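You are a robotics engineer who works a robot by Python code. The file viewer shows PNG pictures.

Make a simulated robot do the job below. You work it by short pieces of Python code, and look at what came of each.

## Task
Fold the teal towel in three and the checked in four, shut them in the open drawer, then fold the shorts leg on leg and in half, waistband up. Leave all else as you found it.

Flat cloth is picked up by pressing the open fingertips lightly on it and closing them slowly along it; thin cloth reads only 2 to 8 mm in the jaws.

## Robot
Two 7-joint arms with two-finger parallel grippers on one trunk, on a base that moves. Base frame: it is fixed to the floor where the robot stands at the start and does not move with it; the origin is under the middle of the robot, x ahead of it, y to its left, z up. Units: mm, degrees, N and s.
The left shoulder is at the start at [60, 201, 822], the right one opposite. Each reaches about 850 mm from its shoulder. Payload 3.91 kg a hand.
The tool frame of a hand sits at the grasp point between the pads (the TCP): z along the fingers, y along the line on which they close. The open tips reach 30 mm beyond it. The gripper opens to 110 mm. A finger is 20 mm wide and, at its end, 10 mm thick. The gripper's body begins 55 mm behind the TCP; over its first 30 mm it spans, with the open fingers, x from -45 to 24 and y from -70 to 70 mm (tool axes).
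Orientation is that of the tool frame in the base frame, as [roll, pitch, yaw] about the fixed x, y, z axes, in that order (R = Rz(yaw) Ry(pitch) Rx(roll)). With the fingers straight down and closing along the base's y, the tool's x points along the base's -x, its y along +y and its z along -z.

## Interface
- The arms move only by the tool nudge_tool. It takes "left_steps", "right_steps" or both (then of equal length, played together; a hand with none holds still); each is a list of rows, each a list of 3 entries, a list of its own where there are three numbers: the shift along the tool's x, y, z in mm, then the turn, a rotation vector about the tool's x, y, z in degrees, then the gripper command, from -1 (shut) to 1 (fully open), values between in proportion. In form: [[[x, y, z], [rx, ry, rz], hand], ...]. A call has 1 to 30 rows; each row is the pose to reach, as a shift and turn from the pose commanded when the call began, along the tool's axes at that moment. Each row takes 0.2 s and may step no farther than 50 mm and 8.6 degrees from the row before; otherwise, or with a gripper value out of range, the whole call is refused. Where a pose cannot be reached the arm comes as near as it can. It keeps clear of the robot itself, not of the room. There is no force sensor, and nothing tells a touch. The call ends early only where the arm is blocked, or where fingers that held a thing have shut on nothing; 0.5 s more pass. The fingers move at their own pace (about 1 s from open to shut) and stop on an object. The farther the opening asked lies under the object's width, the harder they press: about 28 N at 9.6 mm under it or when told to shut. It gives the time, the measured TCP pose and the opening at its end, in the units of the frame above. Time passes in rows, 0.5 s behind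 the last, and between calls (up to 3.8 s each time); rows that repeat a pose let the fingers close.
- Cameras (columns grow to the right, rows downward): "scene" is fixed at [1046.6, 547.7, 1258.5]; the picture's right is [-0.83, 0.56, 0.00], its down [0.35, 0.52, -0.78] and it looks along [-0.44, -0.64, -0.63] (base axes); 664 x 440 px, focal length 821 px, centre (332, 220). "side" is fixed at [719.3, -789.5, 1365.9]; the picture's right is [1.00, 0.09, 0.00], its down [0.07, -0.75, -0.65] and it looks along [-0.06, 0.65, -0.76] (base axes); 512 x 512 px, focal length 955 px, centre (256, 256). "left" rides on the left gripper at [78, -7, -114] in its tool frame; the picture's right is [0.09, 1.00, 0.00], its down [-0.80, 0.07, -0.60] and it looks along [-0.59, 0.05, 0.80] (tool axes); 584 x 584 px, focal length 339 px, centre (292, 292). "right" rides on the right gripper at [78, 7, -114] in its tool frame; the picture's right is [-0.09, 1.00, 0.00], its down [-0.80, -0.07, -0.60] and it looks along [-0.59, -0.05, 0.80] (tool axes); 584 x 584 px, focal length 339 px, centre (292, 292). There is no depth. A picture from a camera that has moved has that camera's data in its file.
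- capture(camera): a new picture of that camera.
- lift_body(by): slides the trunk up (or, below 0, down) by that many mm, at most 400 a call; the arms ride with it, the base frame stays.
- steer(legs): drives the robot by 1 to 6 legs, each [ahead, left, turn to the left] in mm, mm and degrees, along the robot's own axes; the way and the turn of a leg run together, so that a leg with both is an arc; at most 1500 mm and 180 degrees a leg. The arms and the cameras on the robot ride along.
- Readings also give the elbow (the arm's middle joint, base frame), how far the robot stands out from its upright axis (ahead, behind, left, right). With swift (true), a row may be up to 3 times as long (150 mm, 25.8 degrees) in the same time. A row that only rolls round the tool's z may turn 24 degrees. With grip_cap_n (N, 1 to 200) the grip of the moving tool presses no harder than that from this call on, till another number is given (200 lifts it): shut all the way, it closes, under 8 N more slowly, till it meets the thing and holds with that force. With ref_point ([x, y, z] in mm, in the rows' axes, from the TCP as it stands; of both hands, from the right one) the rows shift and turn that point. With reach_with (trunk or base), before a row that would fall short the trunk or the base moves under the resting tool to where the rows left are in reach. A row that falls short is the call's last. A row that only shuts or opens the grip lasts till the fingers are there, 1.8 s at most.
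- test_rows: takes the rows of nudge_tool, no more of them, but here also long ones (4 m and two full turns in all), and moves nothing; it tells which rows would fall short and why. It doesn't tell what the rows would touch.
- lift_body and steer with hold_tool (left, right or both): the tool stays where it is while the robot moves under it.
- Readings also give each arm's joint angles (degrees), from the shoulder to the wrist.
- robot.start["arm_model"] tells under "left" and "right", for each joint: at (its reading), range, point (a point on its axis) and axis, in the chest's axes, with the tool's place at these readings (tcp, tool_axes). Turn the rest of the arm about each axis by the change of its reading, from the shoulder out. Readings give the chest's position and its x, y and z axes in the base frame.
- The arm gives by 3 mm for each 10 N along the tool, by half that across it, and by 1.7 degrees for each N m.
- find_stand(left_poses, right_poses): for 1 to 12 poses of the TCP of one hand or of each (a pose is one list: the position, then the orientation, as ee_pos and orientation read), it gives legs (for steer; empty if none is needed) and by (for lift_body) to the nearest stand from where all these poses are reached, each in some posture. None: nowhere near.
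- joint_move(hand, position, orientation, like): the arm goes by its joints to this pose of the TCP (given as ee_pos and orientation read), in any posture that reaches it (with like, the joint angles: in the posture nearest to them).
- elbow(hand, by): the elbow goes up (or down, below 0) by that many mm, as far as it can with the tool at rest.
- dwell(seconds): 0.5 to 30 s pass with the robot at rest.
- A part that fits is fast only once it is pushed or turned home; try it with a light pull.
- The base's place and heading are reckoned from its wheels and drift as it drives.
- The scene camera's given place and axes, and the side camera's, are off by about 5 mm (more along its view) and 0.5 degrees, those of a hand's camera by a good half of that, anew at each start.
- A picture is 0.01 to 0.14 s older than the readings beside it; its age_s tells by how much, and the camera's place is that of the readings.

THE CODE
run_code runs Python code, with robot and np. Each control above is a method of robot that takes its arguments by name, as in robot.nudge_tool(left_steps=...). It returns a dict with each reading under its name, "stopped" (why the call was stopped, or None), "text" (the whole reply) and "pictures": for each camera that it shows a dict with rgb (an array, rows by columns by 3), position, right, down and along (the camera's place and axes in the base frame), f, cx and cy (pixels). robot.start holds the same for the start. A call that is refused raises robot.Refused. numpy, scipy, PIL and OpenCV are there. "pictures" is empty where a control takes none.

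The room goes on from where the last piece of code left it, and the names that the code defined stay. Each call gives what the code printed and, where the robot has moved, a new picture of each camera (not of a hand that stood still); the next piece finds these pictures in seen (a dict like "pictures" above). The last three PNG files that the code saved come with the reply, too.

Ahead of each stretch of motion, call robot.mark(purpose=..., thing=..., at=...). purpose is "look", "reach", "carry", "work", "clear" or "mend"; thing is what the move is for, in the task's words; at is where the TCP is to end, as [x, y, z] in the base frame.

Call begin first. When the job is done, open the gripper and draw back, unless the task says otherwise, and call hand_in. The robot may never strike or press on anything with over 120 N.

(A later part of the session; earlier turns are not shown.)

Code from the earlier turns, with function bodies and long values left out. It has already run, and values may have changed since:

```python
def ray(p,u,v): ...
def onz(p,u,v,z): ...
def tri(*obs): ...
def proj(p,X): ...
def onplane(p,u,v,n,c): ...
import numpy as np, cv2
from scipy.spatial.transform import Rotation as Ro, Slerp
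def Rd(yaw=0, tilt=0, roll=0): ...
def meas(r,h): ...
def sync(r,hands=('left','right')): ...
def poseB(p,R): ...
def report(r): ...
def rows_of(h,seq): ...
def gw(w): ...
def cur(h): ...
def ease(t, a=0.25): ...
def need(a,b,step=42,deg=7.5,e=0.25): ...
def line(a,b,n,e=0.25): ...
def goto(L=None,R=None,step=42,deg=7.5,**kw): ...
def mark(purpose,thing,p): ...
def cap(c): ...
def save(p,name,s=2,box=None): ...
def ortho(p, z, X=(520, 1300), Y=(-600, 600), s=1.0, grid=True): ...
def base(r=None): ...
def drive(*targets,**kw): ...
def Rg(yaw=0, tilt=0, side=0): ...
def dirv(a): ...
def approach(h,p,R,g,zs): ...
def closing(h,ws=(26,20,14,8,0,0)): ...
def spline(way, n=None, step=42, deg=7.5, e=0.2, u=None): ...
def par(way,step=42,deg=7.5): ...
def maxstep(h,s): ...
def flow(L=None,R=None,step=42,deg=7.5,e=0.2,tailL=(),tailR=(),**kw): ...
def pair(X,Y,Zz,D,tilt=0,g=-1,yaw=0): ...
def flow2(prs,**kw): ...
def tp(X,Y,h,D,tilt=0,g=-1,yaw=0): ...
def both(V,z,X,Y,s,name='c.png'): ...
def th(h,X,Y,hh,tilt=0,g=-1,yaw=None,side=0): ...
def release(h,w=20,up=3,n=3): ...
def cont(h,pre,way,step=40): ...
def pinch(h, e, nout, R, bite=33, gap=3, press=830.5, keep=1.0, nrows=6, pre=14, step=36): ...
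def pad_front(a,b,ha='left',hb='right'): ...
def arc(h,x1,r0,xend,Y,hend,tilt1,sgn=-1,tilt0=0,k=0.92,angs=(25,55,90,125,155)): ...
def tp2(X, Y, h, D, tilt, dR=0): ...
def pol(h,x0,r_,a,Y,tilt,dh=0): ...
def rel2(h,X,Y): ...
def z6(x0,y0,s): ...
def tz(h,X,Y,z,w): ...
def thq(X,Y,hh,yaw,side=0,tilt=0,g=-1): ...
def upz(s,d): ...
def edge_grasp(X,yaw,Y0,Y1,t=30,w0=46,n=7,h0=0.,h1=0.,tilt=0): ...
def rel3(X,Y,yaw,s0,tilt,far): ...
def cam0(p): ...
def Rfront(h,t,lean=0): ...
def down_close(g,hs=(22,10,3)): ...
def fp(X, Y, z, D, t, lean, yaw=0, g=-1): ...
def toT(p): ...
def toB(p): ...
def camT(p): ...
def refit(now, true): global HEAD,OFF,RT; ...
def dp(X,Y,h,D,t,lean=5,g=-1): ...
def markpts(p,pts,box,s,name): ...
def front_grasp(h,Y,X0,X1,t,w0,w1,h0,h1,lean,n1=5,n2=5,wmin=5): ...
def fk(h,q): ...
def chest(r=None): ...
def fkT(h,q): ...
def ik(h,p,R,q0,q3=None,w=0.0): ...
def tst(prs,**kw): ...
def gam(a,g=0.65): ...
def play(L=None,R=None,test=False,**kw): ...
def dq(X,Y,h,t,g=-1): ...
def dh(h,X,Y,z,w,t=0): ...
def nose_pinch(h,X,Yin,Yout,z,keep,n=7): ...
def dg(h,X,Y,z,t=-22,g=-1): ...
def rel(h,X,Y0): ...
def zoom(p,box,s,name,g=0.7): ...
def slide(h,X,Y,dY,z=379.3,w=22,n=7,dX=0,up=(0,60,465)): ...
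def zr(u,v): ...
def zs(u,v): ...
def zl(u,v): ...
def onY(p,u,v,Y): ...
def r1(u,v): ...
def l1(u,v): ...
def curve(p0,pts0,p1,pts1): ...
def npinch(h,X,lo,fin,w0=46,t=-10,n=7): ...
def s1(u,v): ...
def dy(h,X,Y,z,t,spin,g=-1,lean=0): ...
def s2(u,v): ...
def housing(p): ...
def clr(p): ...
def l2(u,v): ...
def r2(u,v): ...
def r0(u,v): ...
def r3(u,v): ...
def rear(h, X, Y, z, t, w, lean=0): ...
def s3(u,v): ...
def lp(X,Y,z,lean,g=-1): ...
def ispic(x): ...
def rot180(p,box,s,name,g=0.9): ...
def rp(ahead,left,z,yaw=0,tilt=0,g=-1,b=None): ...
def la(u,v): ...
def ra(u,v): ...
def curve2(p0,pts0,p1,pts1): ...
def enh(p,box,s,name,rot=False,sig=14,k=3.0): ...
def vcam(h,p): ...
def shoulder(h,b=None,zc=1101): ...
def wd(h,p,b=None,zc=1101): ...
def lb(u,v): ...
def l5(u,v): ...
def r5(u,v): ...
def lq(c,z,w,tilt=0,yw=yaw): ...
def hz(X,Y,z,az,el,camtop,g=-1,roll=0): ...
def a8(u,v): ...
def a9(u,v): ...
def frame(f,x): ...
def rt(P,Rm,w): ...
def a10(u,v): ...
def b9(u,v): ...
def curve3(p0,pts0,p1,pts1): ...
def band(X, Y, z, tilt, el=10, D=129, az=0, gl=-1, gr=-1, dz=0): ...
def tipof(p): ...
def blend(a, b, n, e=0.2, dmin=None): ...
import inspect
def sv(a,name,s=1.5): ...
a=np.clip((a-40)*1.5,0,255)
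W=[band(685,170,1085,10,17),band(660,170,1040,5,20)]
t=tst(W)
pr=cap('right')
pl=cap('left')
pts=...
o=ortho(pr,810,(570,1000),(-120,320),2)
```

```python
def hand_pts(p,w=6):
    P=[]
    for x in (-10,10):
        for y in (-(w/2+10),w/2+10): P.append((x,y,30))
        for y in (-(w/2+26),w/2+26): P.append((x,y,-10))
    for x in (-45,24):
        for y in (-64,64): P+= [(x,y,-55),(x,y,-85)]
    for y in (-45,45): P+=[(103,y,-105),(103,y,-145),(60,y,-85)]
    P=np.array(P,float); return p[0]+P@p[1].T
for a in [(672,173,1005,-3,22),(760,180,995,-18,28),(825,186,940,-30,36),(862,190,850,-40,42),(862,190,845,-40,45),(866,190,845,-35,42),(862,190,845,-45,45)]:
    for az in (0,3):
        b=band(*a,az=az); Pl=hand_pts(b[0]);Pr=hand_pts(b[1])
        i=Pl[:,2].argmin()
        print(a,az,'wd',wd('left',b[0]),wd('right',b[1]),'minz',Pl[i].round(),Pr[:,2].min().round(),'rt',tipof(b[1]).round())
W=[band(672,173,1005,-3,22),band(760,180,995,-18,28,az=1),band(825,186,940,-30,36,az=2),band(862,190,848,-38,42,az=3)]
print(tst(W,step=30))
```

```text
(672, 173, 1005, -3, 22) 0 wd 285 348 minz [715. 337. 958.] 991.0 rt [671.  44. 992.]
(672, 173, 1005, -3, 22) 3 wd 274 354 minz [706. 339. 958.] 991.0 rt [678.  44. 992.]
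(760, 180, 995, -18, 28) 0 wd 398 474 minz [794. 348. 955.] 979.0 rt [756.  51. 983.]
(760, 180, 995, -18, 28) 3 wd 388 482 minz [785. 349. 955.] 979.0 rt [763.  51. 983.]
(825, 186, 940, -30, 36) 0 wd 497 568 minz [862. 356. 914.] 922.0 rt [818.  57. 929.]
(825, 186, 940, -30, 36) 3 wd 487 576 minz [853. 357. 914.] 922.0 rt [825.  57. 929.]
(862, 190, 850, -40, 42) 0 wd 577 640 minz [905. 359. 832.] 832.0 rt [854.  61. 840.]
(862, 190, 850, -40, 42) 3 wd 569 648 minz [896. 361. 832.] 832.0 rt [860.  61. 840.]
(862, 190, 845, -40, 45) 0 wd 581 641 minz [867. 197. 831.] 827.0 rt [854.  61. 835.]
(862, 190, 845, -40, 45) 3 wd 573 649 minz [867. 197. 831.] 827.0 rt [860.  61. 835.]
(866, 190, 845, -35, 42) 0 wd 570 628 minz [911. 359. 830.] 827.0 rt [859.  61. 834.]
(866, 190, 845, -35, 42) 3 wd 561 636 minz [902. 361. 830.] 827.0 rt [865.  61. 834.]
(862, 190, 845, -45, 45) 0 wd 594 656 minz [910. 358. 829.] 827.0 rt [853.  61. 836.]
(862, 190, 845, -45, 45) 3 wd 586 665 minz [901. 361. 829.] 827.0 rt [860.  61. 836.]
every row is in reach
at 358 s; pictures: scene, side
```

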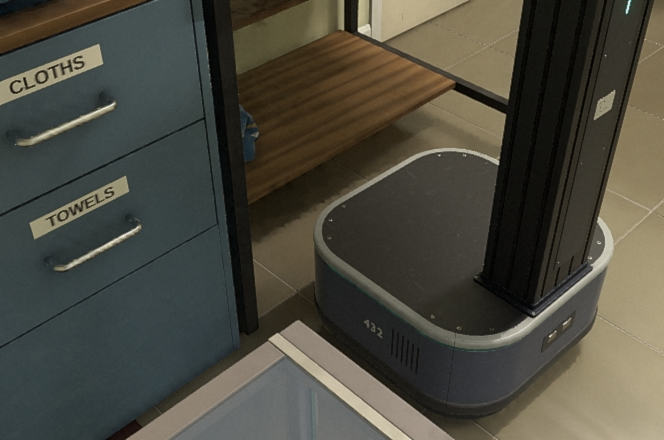

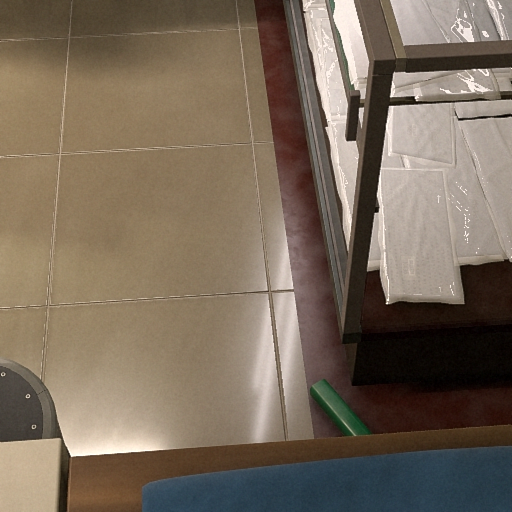

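```python
W=[band(680,173,1008,-4,22),band(762,180,992,-18,28,az=1),band(826,186,935,-30,36,az=2)]
t=tst(W,step=30); print(t); assert 'every row is in reach' in t
mark('work','shorts',band(862,190,848,-38,42,az=3)[1][0])
r=flow2(W,step=30)
pr=cap('right'); pl=cap('left')
sv(pr['rgb'][0:360,60:584],'r.png',2); sv(pl['rgb'][0:360,0:584],'l.png',1.8)
sv(ortho(pr,812,(570,1000),(-120,320),2),'o.png',1)
```

```text
every row is in reach
rows 10
t 360.5 stopped: None
  left T [833.7 208.6 951.4] cmd-meas [ 0.2  1.9 -1.1] ang 0.7 w 5.3 q [-4.0, 55.2, -24.7, 82.4, 51.9, 82.9, -108.6] elb [ 681.  346. 1290.]
  right T [838.1  59.3 949.7] cmd-meas [ 0.9 -1.9  0. ] ang 0.3 w 7.0 q [-4.0, 69.7, 31.1, 57.1, -33.4, 97.3, -54.8] elb [ 705. -126. 1220.]
  chest [ 339.  109. 1102.] base [164.8, -326.0, -84.2]
at 361 s; pictures: scene, right, left, side, r.png, l.png, o.png
```

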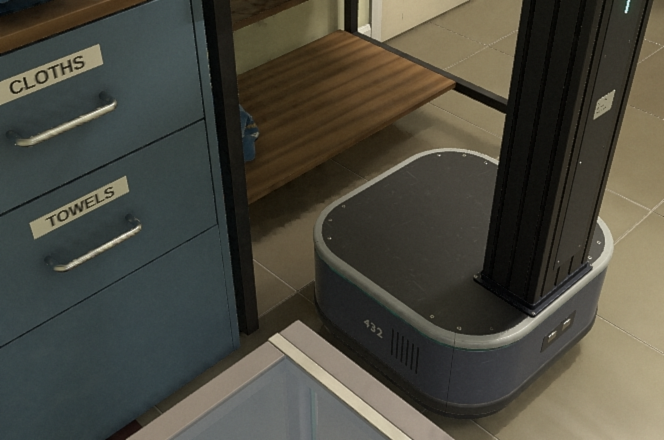

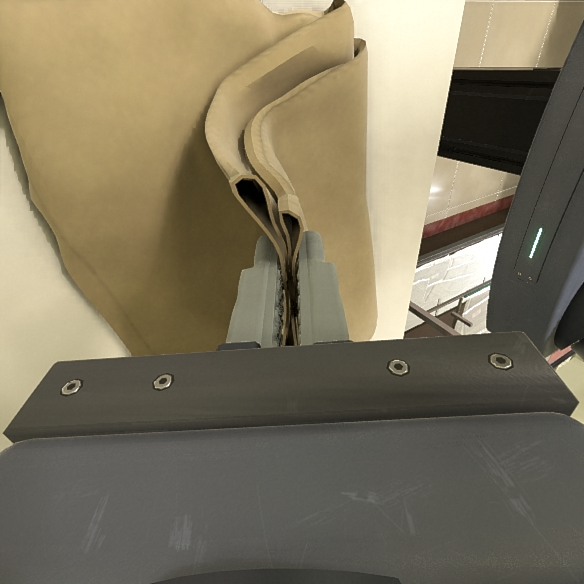

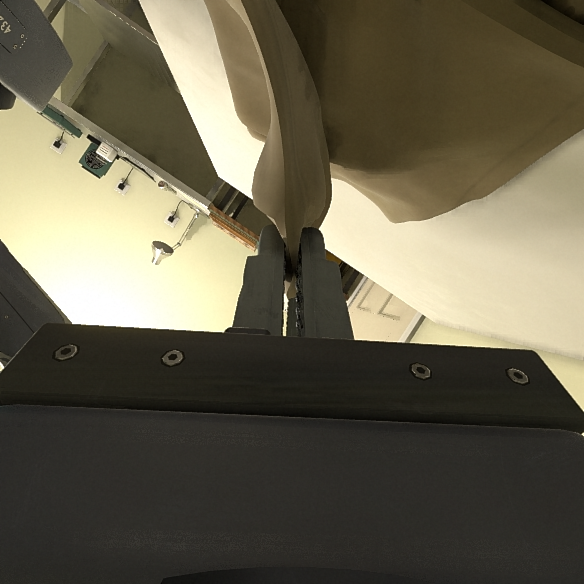

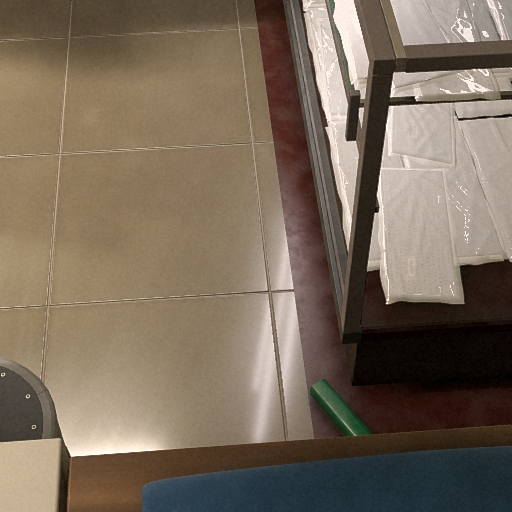

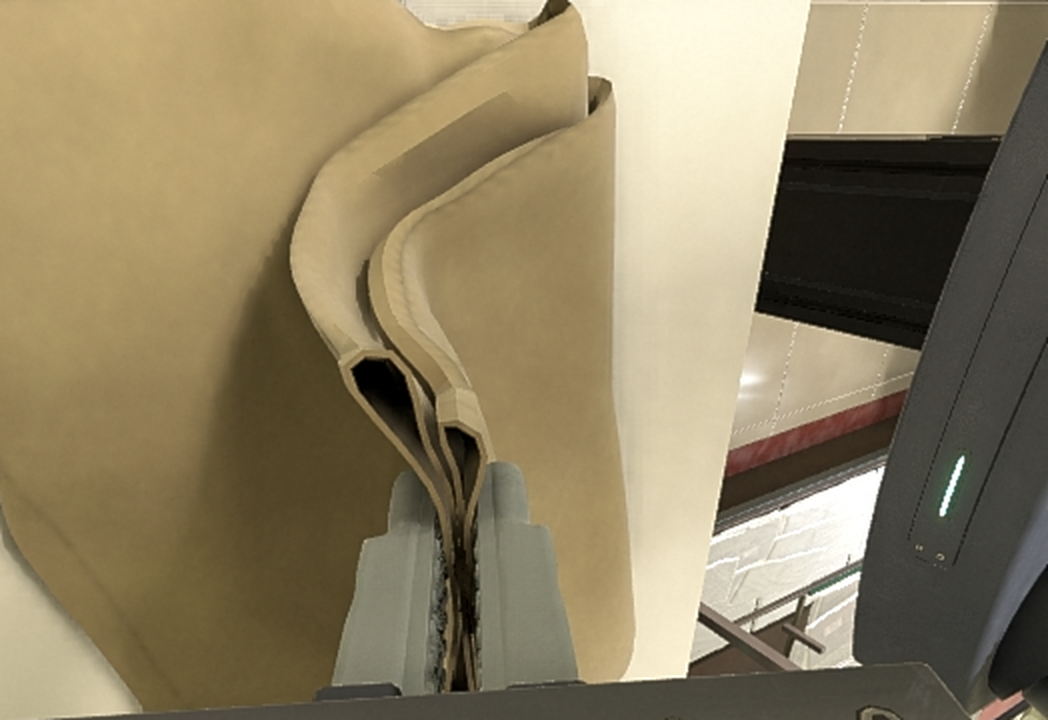

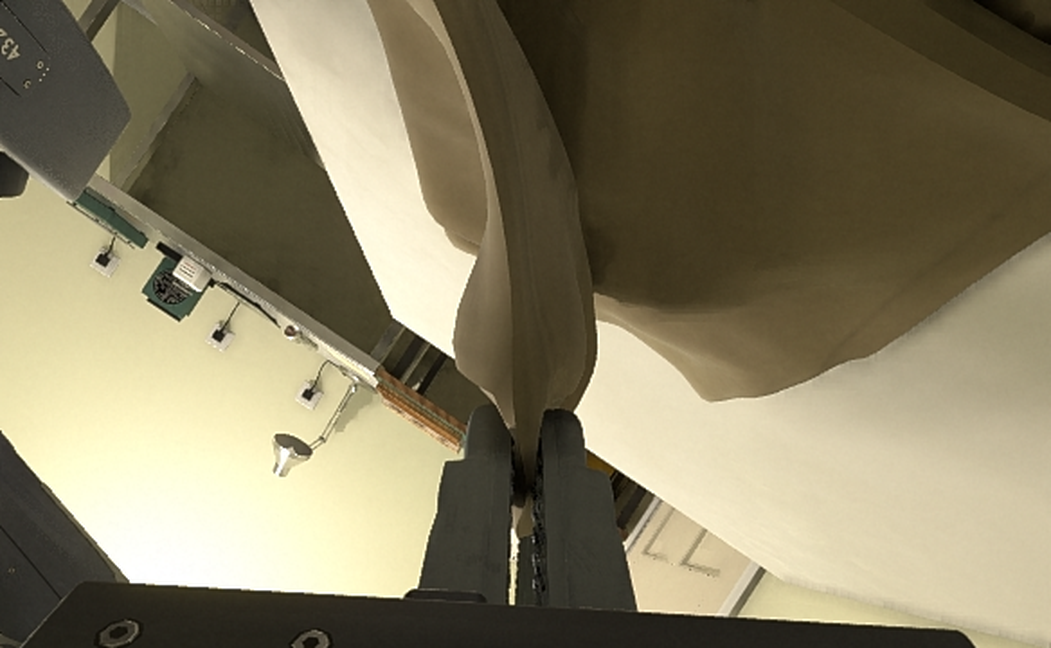

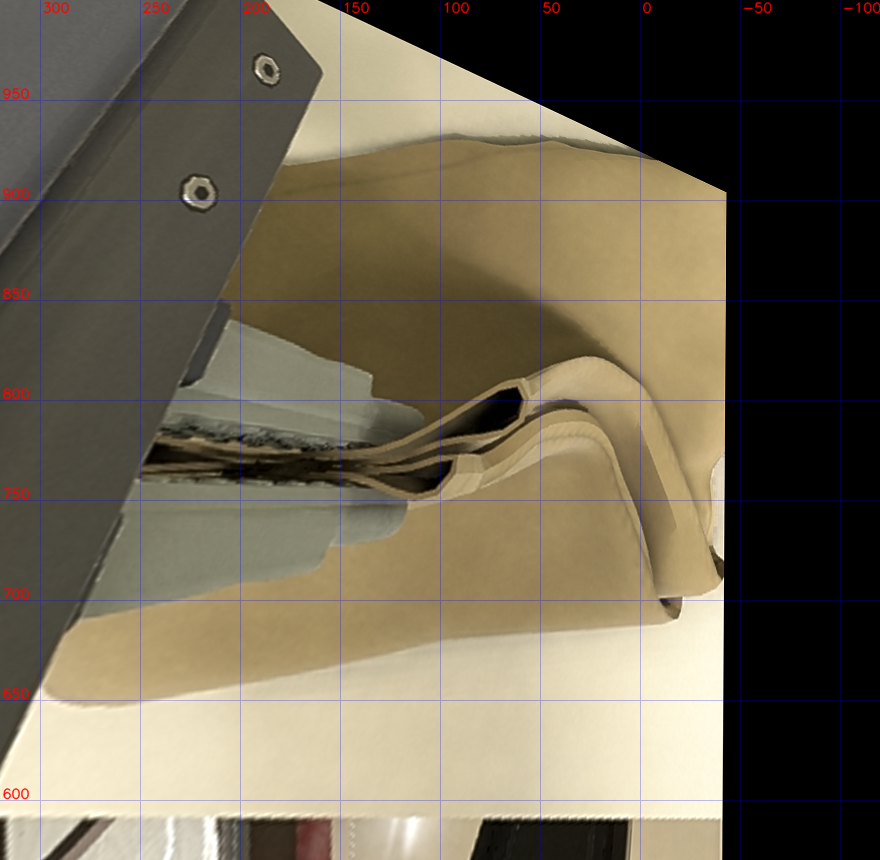

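```python
W=[band(853,189,892,-33,40,az=3),band(868,191,848,-35,42,az=4)]
print([wd('right',w[1]) for w in W],[hand_pts(w[0])[:,2].min() for w in W])
t=tst(W,step=24); print(t); assert 'every row is in reach' in t
r=flow2(W,step=24)
pr=cap('right'); pl=cap('left')
sv(pr['rgb'][0:360,0:584],'r.png',1.8); sv(pl['rgb'][0:360,0:584],'l.png',1.8)
sv(ortho(pr,820,(570,1000),(-120,320),2),'o.png',1)
```

```text
[613, 641] [np.float64(874.094725528927), np.float64(833.4841143088166)]
every row is in reach
rows 6
t 362.4 stopped: None
  left T [877.7 211.8 865. ] cmd-meas [ 0.2  2.2 -0.6] ang 0.7 w 5.3 q [0.8, 71.7, -23.6, 62.3, 49.6, 85.5, -100.5] elb [ 724.  337. 1200.]
  right T [886.8  65.6 863. ] cmd-meas [-0.1 -2.6 -1.1] ang 0.2 w 6.8 q [-9.5, 92.4, 26.8, 21.8, -36.7, 108.9, -69.8] elb [ 723.  -50. 1108.]
  chest [ 339.  109. 1102.] base [164.8, -326.0, -84.2]
at 362 s; pictures: scene, right, left, side, r.png, l.png, o.png
```

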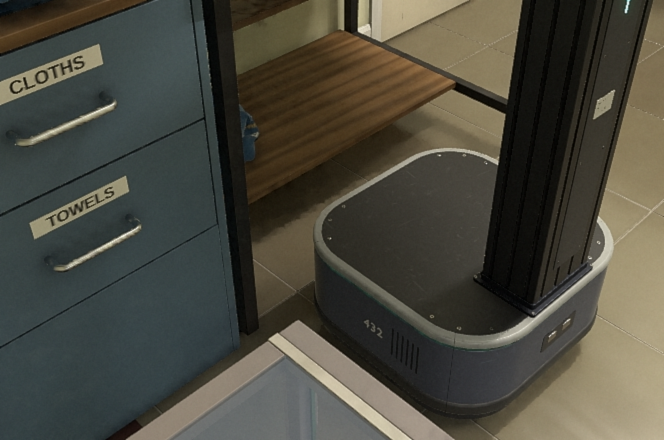

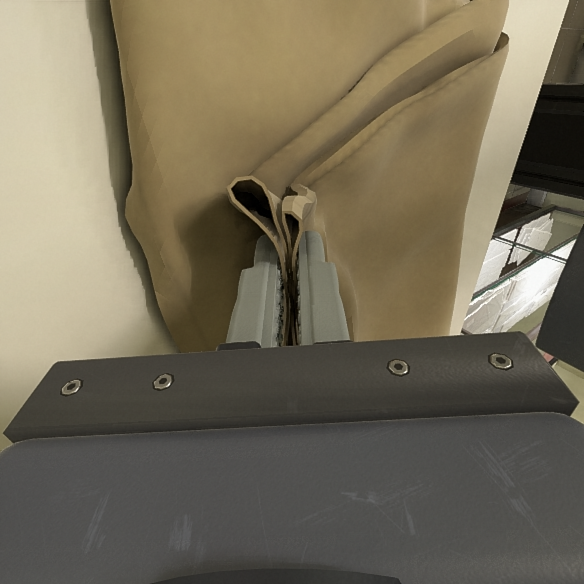

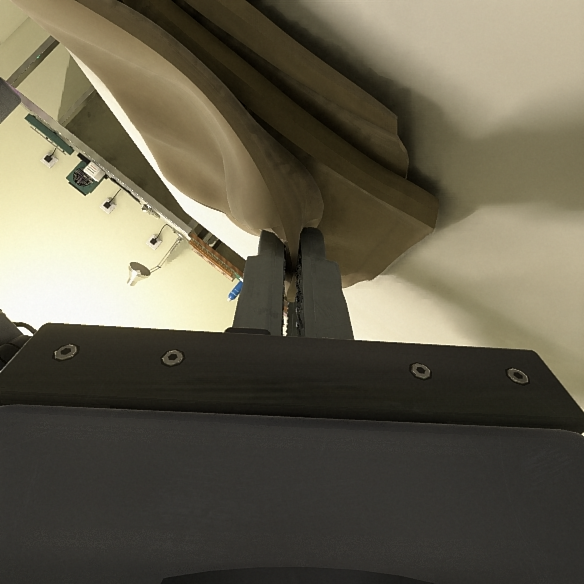

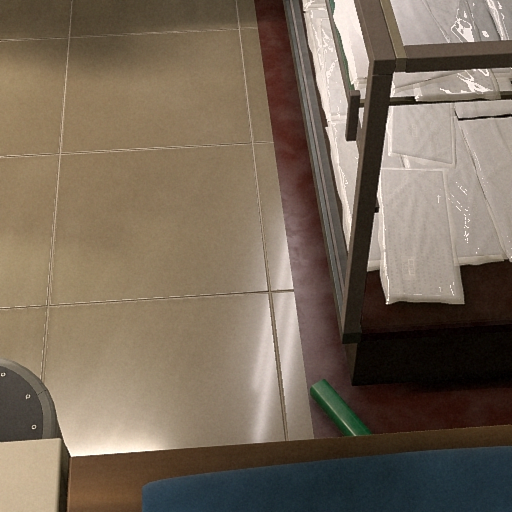

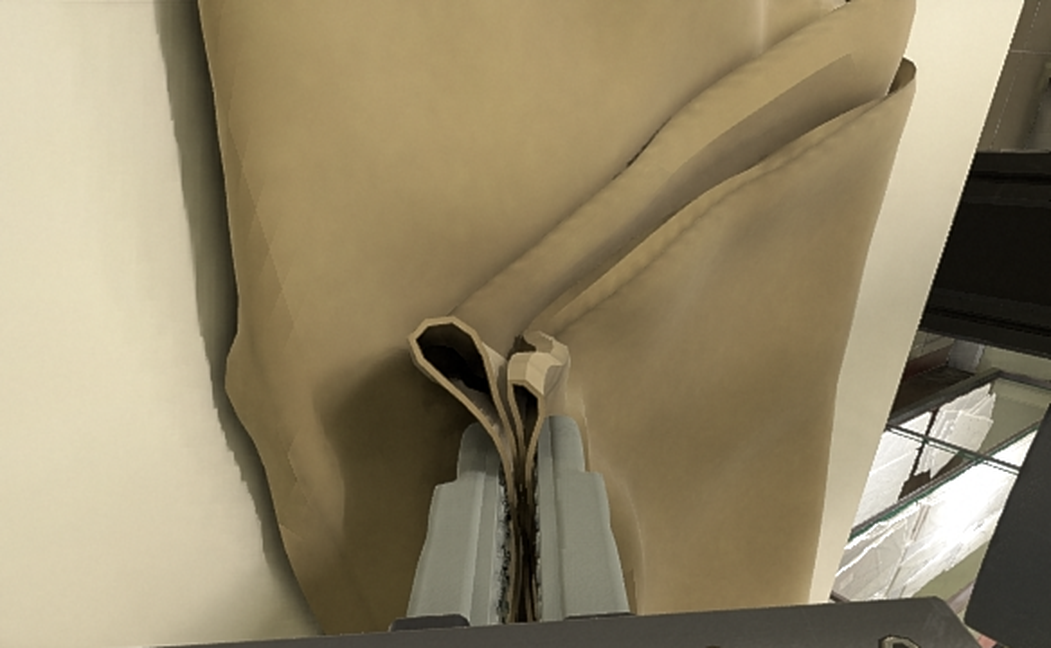

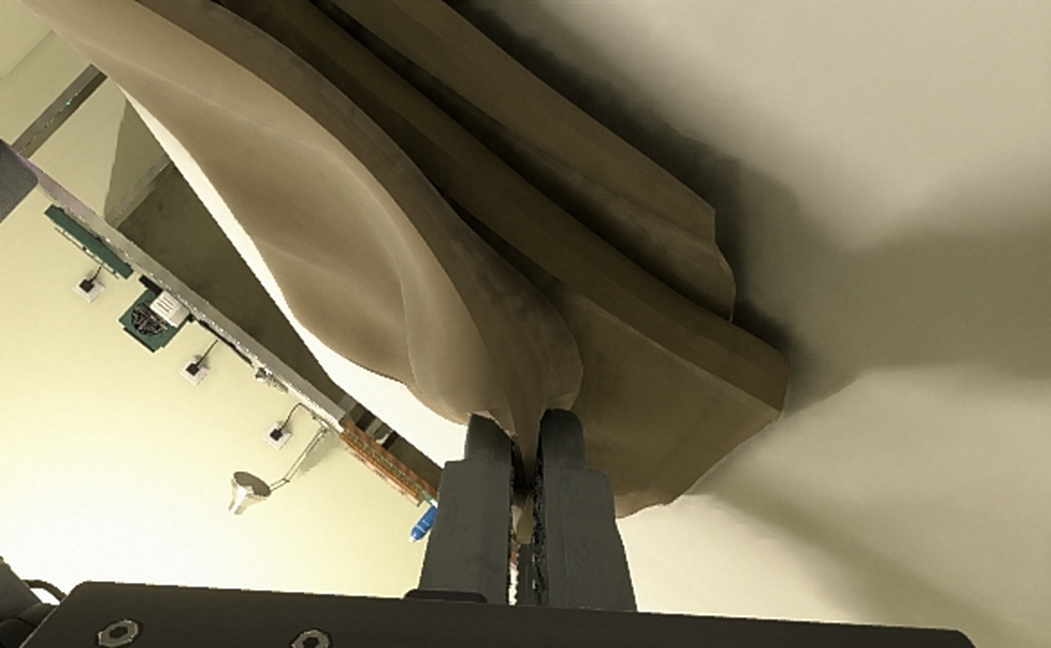

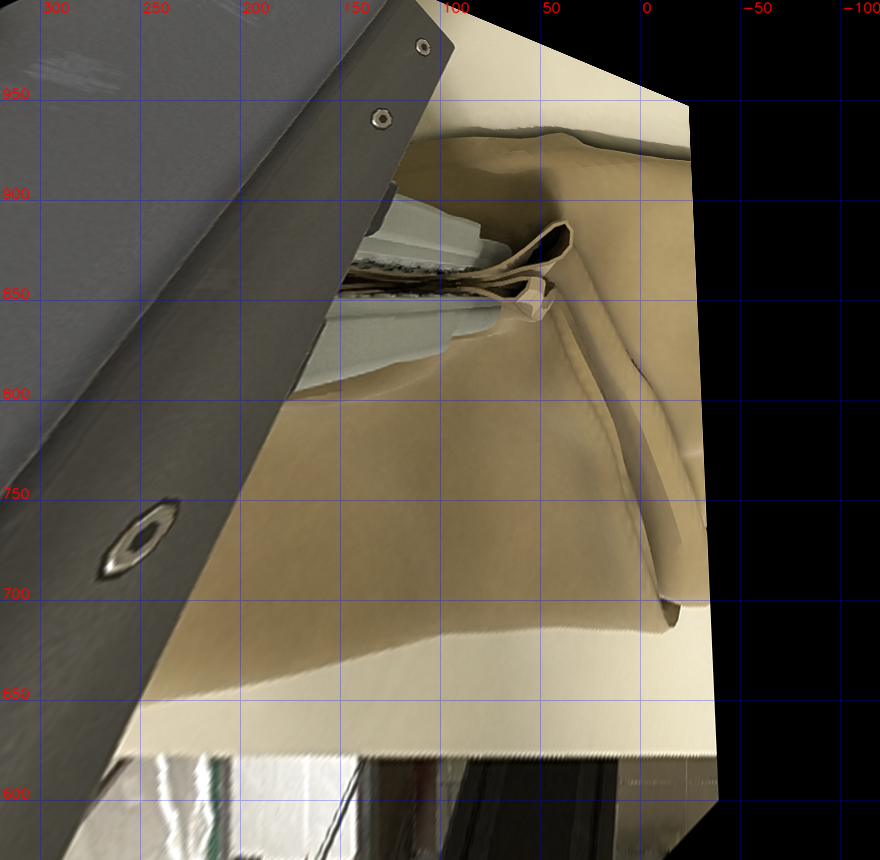

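```python
def Rr_of(tilt,az): return band(0,0,0,tilt,az=az)[1][1]
def Rl_of(tilt,el,az): return band(0,0,0,tilt,el,az=az)[0][1]
def tp(t,R,w): return (np.array(t,float)-30*R[:,2],R,gw(w))
L0=cur('left'); R0=cur('right'); tl=tipof(L0); tr=tipof(R0); print(tl,tr)
Rrows=[tp(tr+[1,0,1],Rr_of(-34.5,4),34),tp(tr+[3,0,3],Rr_of(-33.5,4),34),tp(tr+[7,0,6],Rr_of(-31.5,4),34),tp(tr+[13,0,12],Rr_of(-29,4),36),
       tp(tr+[21,0,22],Rr_of(-26,4),38),tp(tr+[30,0,36],Rr_of(-23,4),40),tp(tr+[36,-1,56],Rr_of(-20,4),44),tp(tr+[34,-4,84],Rr_of(-17,3),60),
       tp(tr+[20,-12,118],Rr_of(-13,2),80),tp(tr+[-2,-24,150],Rr_of(-9,1),100),tp(tr+[-26,-38,178],Rr_of(-5,0),110),tp(tr+[-44,-48,198],Rr_of(-2,0),110),tp(tr+[-52,-52,208],Rr_of(0,0),110)]
f=L0[1][:,2]
Lrows=[tp(tl+[1,0,0],Rl_of(-35,42,4),32),tp(tl+[3,0,0],Rl_of(-35,42,4),32),tp(tl+[6,0,0]-3*f,Rl_of(-35,42,4),32),tp(tl+[8,0,0]-12*f,Rl_of(-35,42,4),32),
       tp(tl+[10,0,0]-26*f,Rl_of(-34,43,4),34),tp(tl+[10,0,1]-44*f,Rl_of(-32,46,4),38),tp(tl+[28,48,44],Rl_of(-28,51,4),44),tp(tl+[22,60,70],Rl_of(-23,57,3),60),
       tp(tl+[8,68,100],Rl_of(-18,63,2),80),tp(tl+[-10,72,128],Rl_of(-13,69,1),100),tp(tl+[-28,73,150],Rl_of(-8,74,0),110),tp(tl+[-42,72,166],Rl_of(-3,78,0),110),tp(tl+[-48,70,172],Rl_of(0,80,0),110)]
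print(maxstep('left',Lrows),maxstep('right',Rrows),[wd('right',p) for p in Rrows])
print([hand_pts(p,110)[:,1].max().round() for p in Lrows])
t=play(Lrows,Rrows,test=True); print(t['text'][:300])
for h,p in (('left',Lrows[-1]),('right',Rrows[-1])):
    v=vcam(h,p); print(h,[np.round(proj(v,np.array(q,float))) for q in [(680,-45,815),(930,-45,815),(680,255,815),(930,255,815)]])
```

```text
[868. 191. 848.] [869.6  61.8 837.4]
(np.float64(36.01428385199563), np.float64(8.194116138526365)) (np.float64(42.141958712718186), np.float64(4.123056367354474)) [640, 638, 634, 631, 627, 624, 618, 605, 578, 545, 512, 488, 476]
[np.float64(394.0), np.float64(394.0), np.float64(396.0), np.float64(403.0), np.float64(413.0), np.float64(425.0), np.float64(434.0), np.float64(436.0), np.float64(433.0), np.float64(423.0), np.float64(411.0), np.float64(400.0), np.float64(393.0)]
every row is in reach
every row is in reach
left [array([184., 309.]), array([347., 320.]), array([136.,  90.]), array([414., 117.])]
right [array([439.,  54.]), array([167.,  82.]), array([404., 309.]), array([230., 321.])]
at 362 s; pictures: scene, side
```

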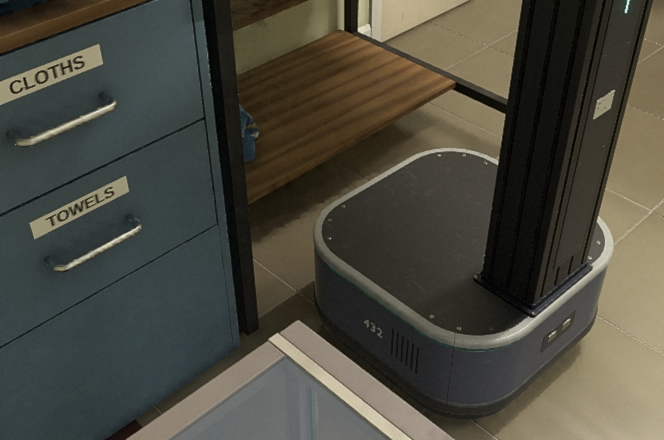

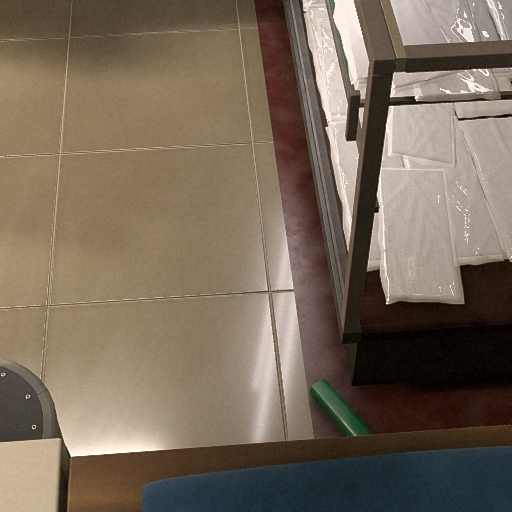

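```python
mark('clear','shorts',Rrows[-1][0])
r=play(Lrows,Rrows)
V={'left':cap('left'),'right':cap('right')}
sv(V['right']['rgb'][0:350,100:500],'r.png',2.5); sv(V['left']['rgb'][0:350,80:480],'l.png',2.5)
both(V,830,(620,980),(-90,300),2)
```

```text
t 365.5 stopped: None
  left T [ 819.6  265.5 1049.7] cmd-meas [ 0.4  0.8 -0.2] ang 0.3 w 109.6 q [-40.2, 33.9, -48.4, 94.6, 16.4, 61.3, -98.7] elb [ 546.  284. 1407.]
  right T [ 816.6    9.9 1075.1] cmd-meas [ 0.9 -0.1  0.3] ang 0.1 w 110.0 q [0.5, 37.3, 34.7, 86.7, -38.8, 76.4, -47.3] elb [ 591. -195. 1354.]
  chest [ 338.  108. 1101.] base [164.8, -326.0, -84.2]
at 365 s; pictures: scene, right, left, side, r.png, l.png, c.png
```

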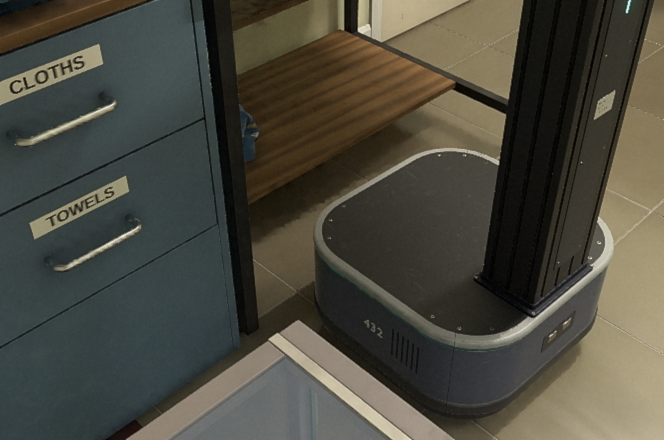

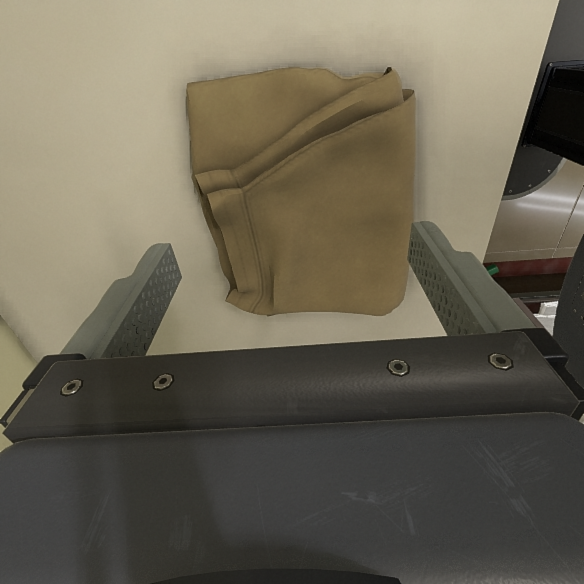

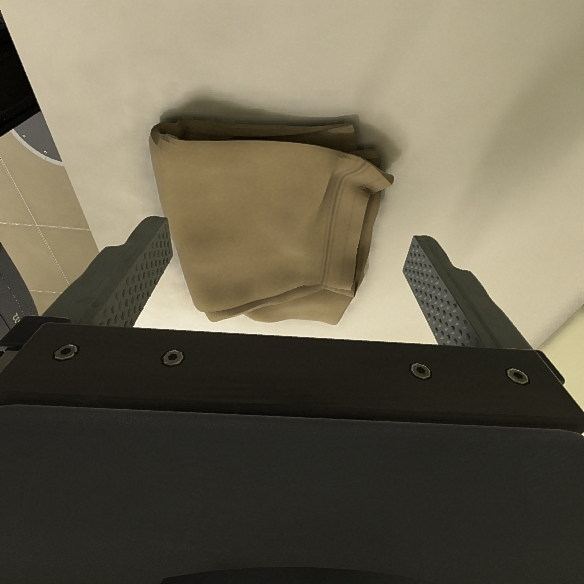

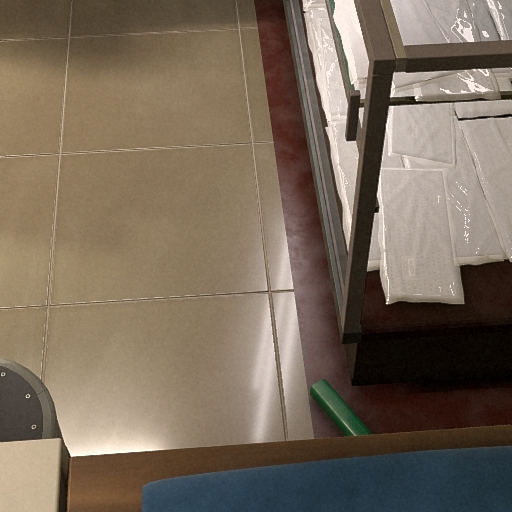

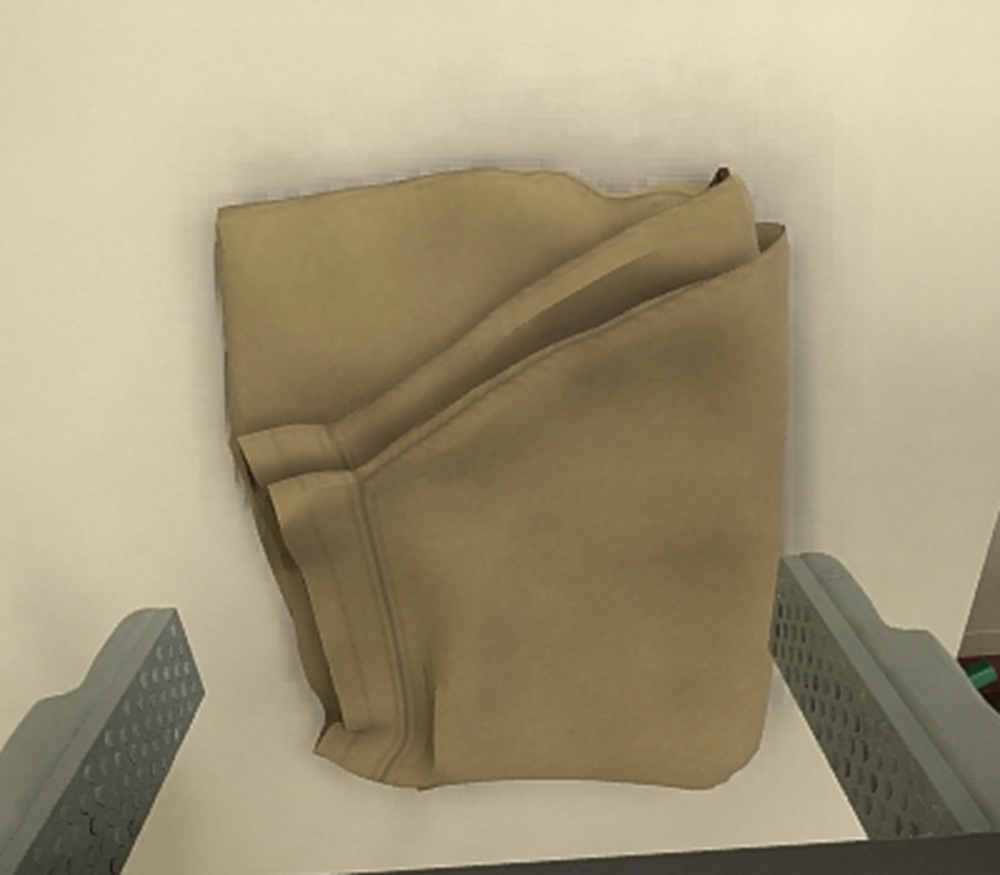

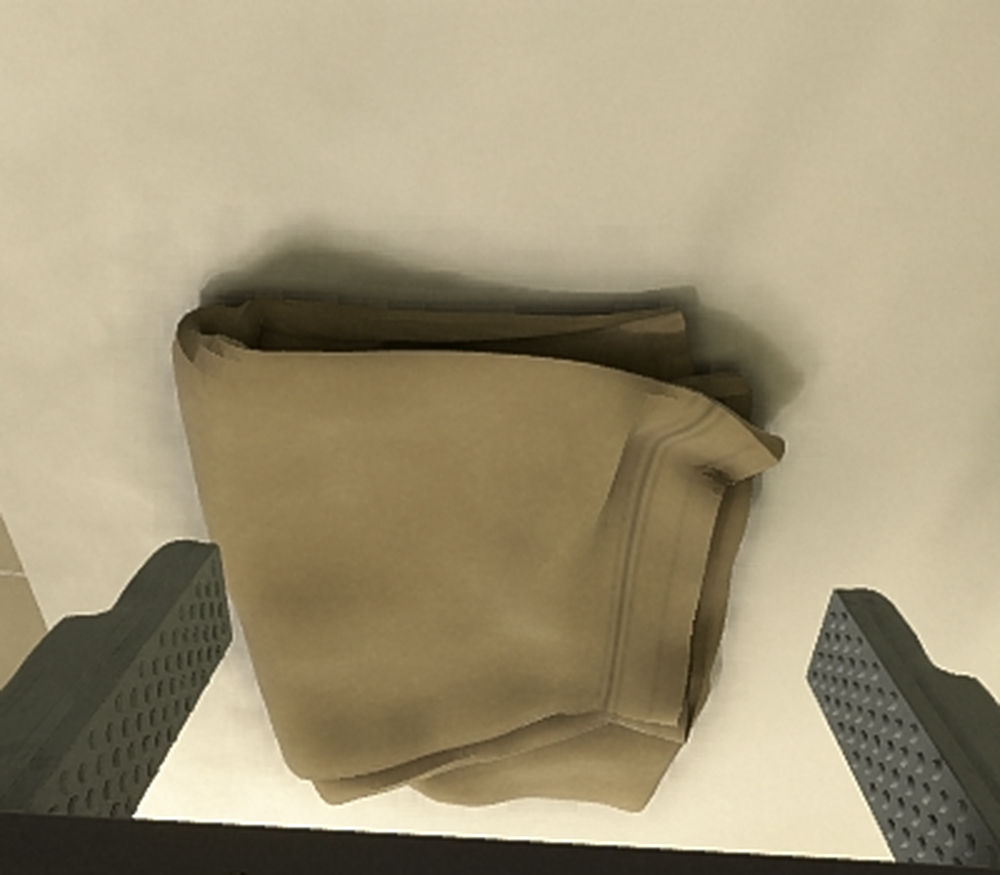

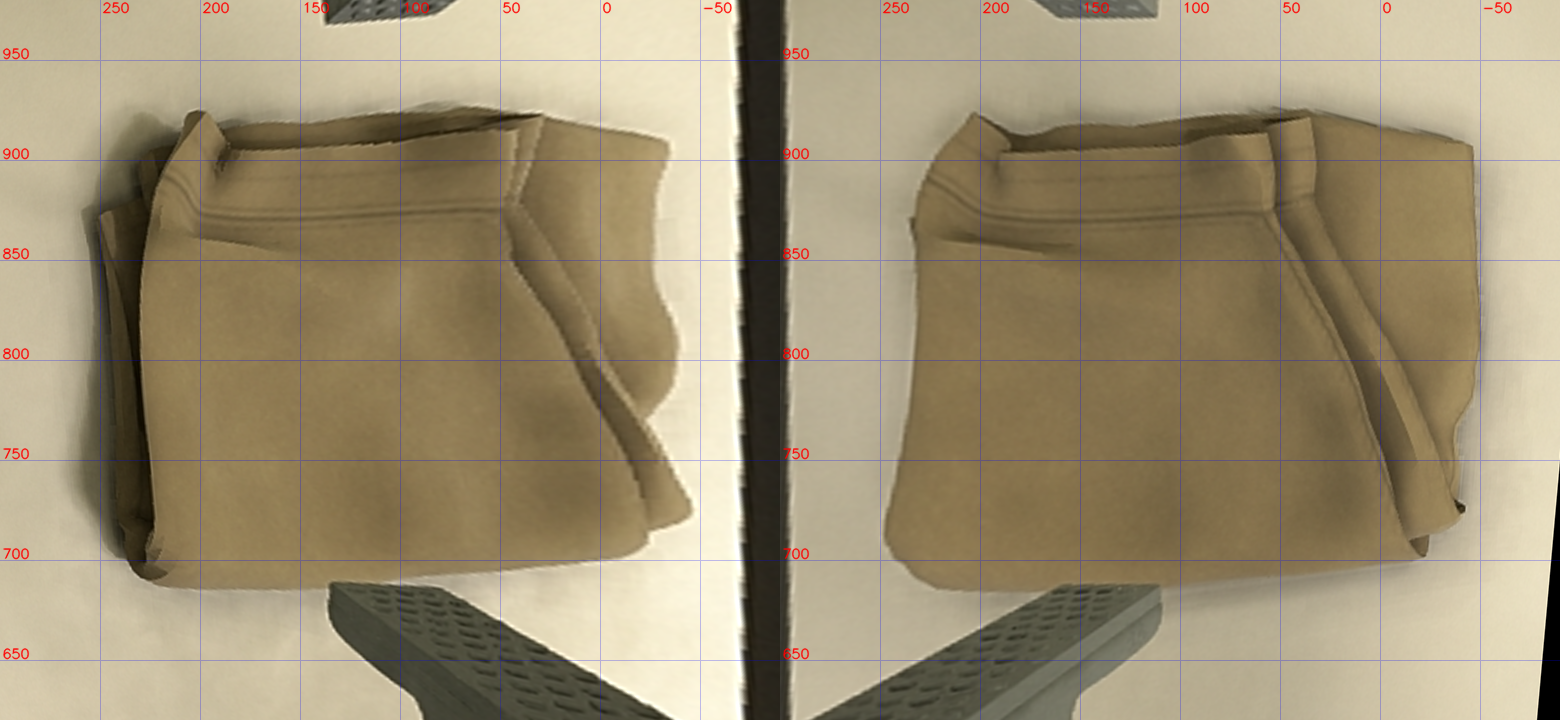

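```python
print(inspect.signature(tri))
A=V['left'];B=V['right']
def T3(ul,ur):
    o1,d1=ray(A,*ul);o2,d2=ray(B,*ur)
    M=np.array([d1,-d2]).T; s=np.linalg.lstsq(M,o2-o1,rcond=None)[0]; p1=o1+s[0]*d1;p2=o2+s[1]*d2
    return ((p1+p2)/2).round(),round(float(np.linalg.norm(p1-p2)),1)
cl=lambda u,v:(80+u/2.5,v/2.5); cr=lambda u,v:(100+u/2.5,v/2.5)
print('pucker tip',T3(cl(783,445),cr(316,750)))
print('band near end top',T3(cl(686,725),cr(268,485)))
print('band far end top',T3(cl(686,742),cr(238,437)))
print('hem outer',T3(cl(640,810),cr(219,208)))
print('low hem inner',T3(cl(683,312),cr(420,789)))
print('fold outer upper',T3(cl(335,803),cr(730,172)))
print('fold outer lower',T3(cl(305,778),cr(783,228)))
print('notch',T3(cl(733,484),cr(343,728)))
for z in (806,812,820,828): print(z,'upper hem inner',onz(A,*cl(748,378),z).round(),'lower',onz(A,*cl(683,312),z).round())
a=A['rgb'][95:215,135:415].astype(float); sv(np.clip(255*(a/255)**0.6*1.1,0,255),'l.png',5)
a=B['rgb'][150:330,170:310].astype(float); sv(np.clip(255*(a/255)**0.7*1.1,0,255),'r.png',5)
```

```text
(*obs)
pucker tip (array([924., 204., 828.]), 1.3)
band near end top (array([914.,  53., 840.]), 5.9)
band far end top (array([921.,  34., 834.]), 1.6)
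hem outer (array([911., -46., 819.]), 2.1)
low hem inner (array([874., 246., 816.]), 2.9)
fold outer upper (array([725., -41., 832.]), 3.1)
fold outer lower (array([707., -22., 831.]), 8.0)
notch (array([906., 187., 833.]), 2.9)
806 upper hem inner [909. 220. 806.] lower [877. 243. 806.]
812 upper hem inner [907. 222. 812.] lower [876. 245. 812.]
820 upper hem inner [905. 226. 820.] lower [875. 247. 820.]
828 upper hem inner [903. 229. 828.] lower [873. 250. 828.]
at 365 s; pictures: l.png, r.png
```

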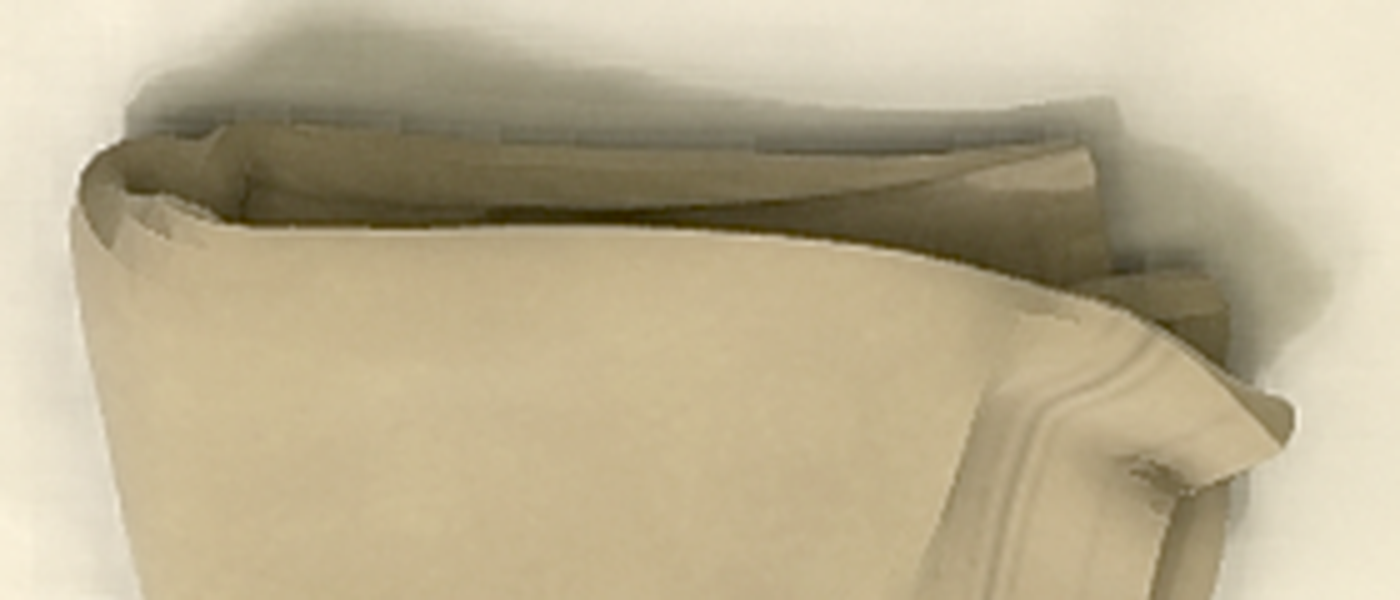

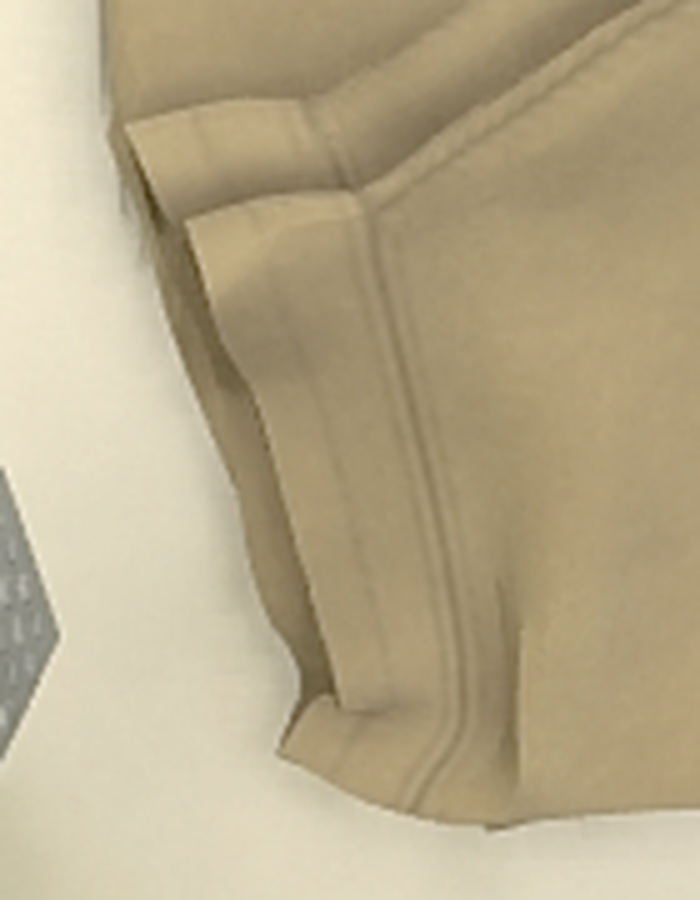

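```python
Rq=Rg(90,0,0)
Rs=Ro.from_euler('x',52,degrees=True).as_matrix()@Rq
print(Rs.round(2))
P=tp((805,-190,925),Rs,110)
v=vcam('right',P); print(v['position'],[np.round(proj(v,np.array(q,float))) for q in [(690,-45,801),(930,-45,801),(690,-45,845),(930,-45,845)]],hand_pts(P,110)[:,2].min(),wd('right',P))
t=flow(None,[P],test=True); print(t['text'][:200])
```

```text
[[-0.  -1.   0. ]
 [-0.6  0.   0.8]
 [-0.8  0.  -0.6]]
[ 798.  -351.5  952.2] [array([420., 121.]), array([157., 146.]), array([424., 170.]), array([160., 193.])] 917.1198924639327 505
rows 9
every row is in reach
every row is in reach
at 365 s; pictures: scene, side
```

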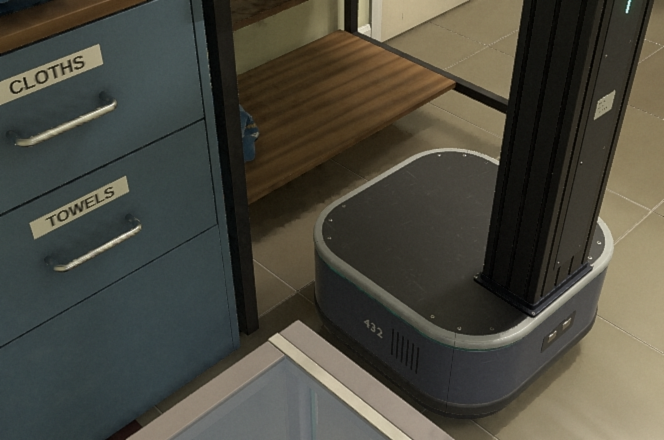

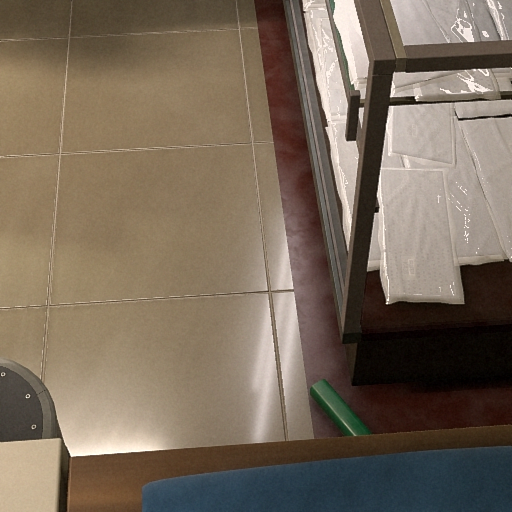

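```python
Rs=Ro.from_euler('x',58,degrees=True).as_matrix()@Rq
P=tp((810,-185,905),Rs,110)
print(hand_pts(P,110)[:,2].min(), vcam('right',P)['position'])
t=flow(None,[P],test=True); assert 'every row is in reach' in t['text']
mark('clear','shorts',P[0])
r=flow(None,[P])
C=cap('right')
a=C['rgb'][80:280,120:460][::-1,::-1].astype(float); sv(np.clip(255*(a/255)**0.8*1.05,0,255),'r.png',4)
```

```text
889.1901467673708 [ 803.  -348.5  915.2]
rows 10
every row is in reach
rows 10
t 367.9 stopped: None
  left T [ 819.3  264.5 1050. ] cmd-meas [ 0.7  1.7 -0.5] ang 0.3 w 109.6 q [-40.2, 33.9, -48.4, 94.6, 16.4, 61.4, -98.8] elb [ 546.  284. 1407.]
  right T [ 808.9 -210.8  920.3] cmd-meas [1.1 0.4 0.6] ang 0.1 w 110.0 q [60.6, 61.8, 50.7, 75.9, -9.6, 74.6, -110.5] elb [ 525. -398. 1163.]
  chest [ 338.  107. 1102.] base [164.8, -326.0, -84.2]
at 368 s; pictures: scene, right, side, r.png
```

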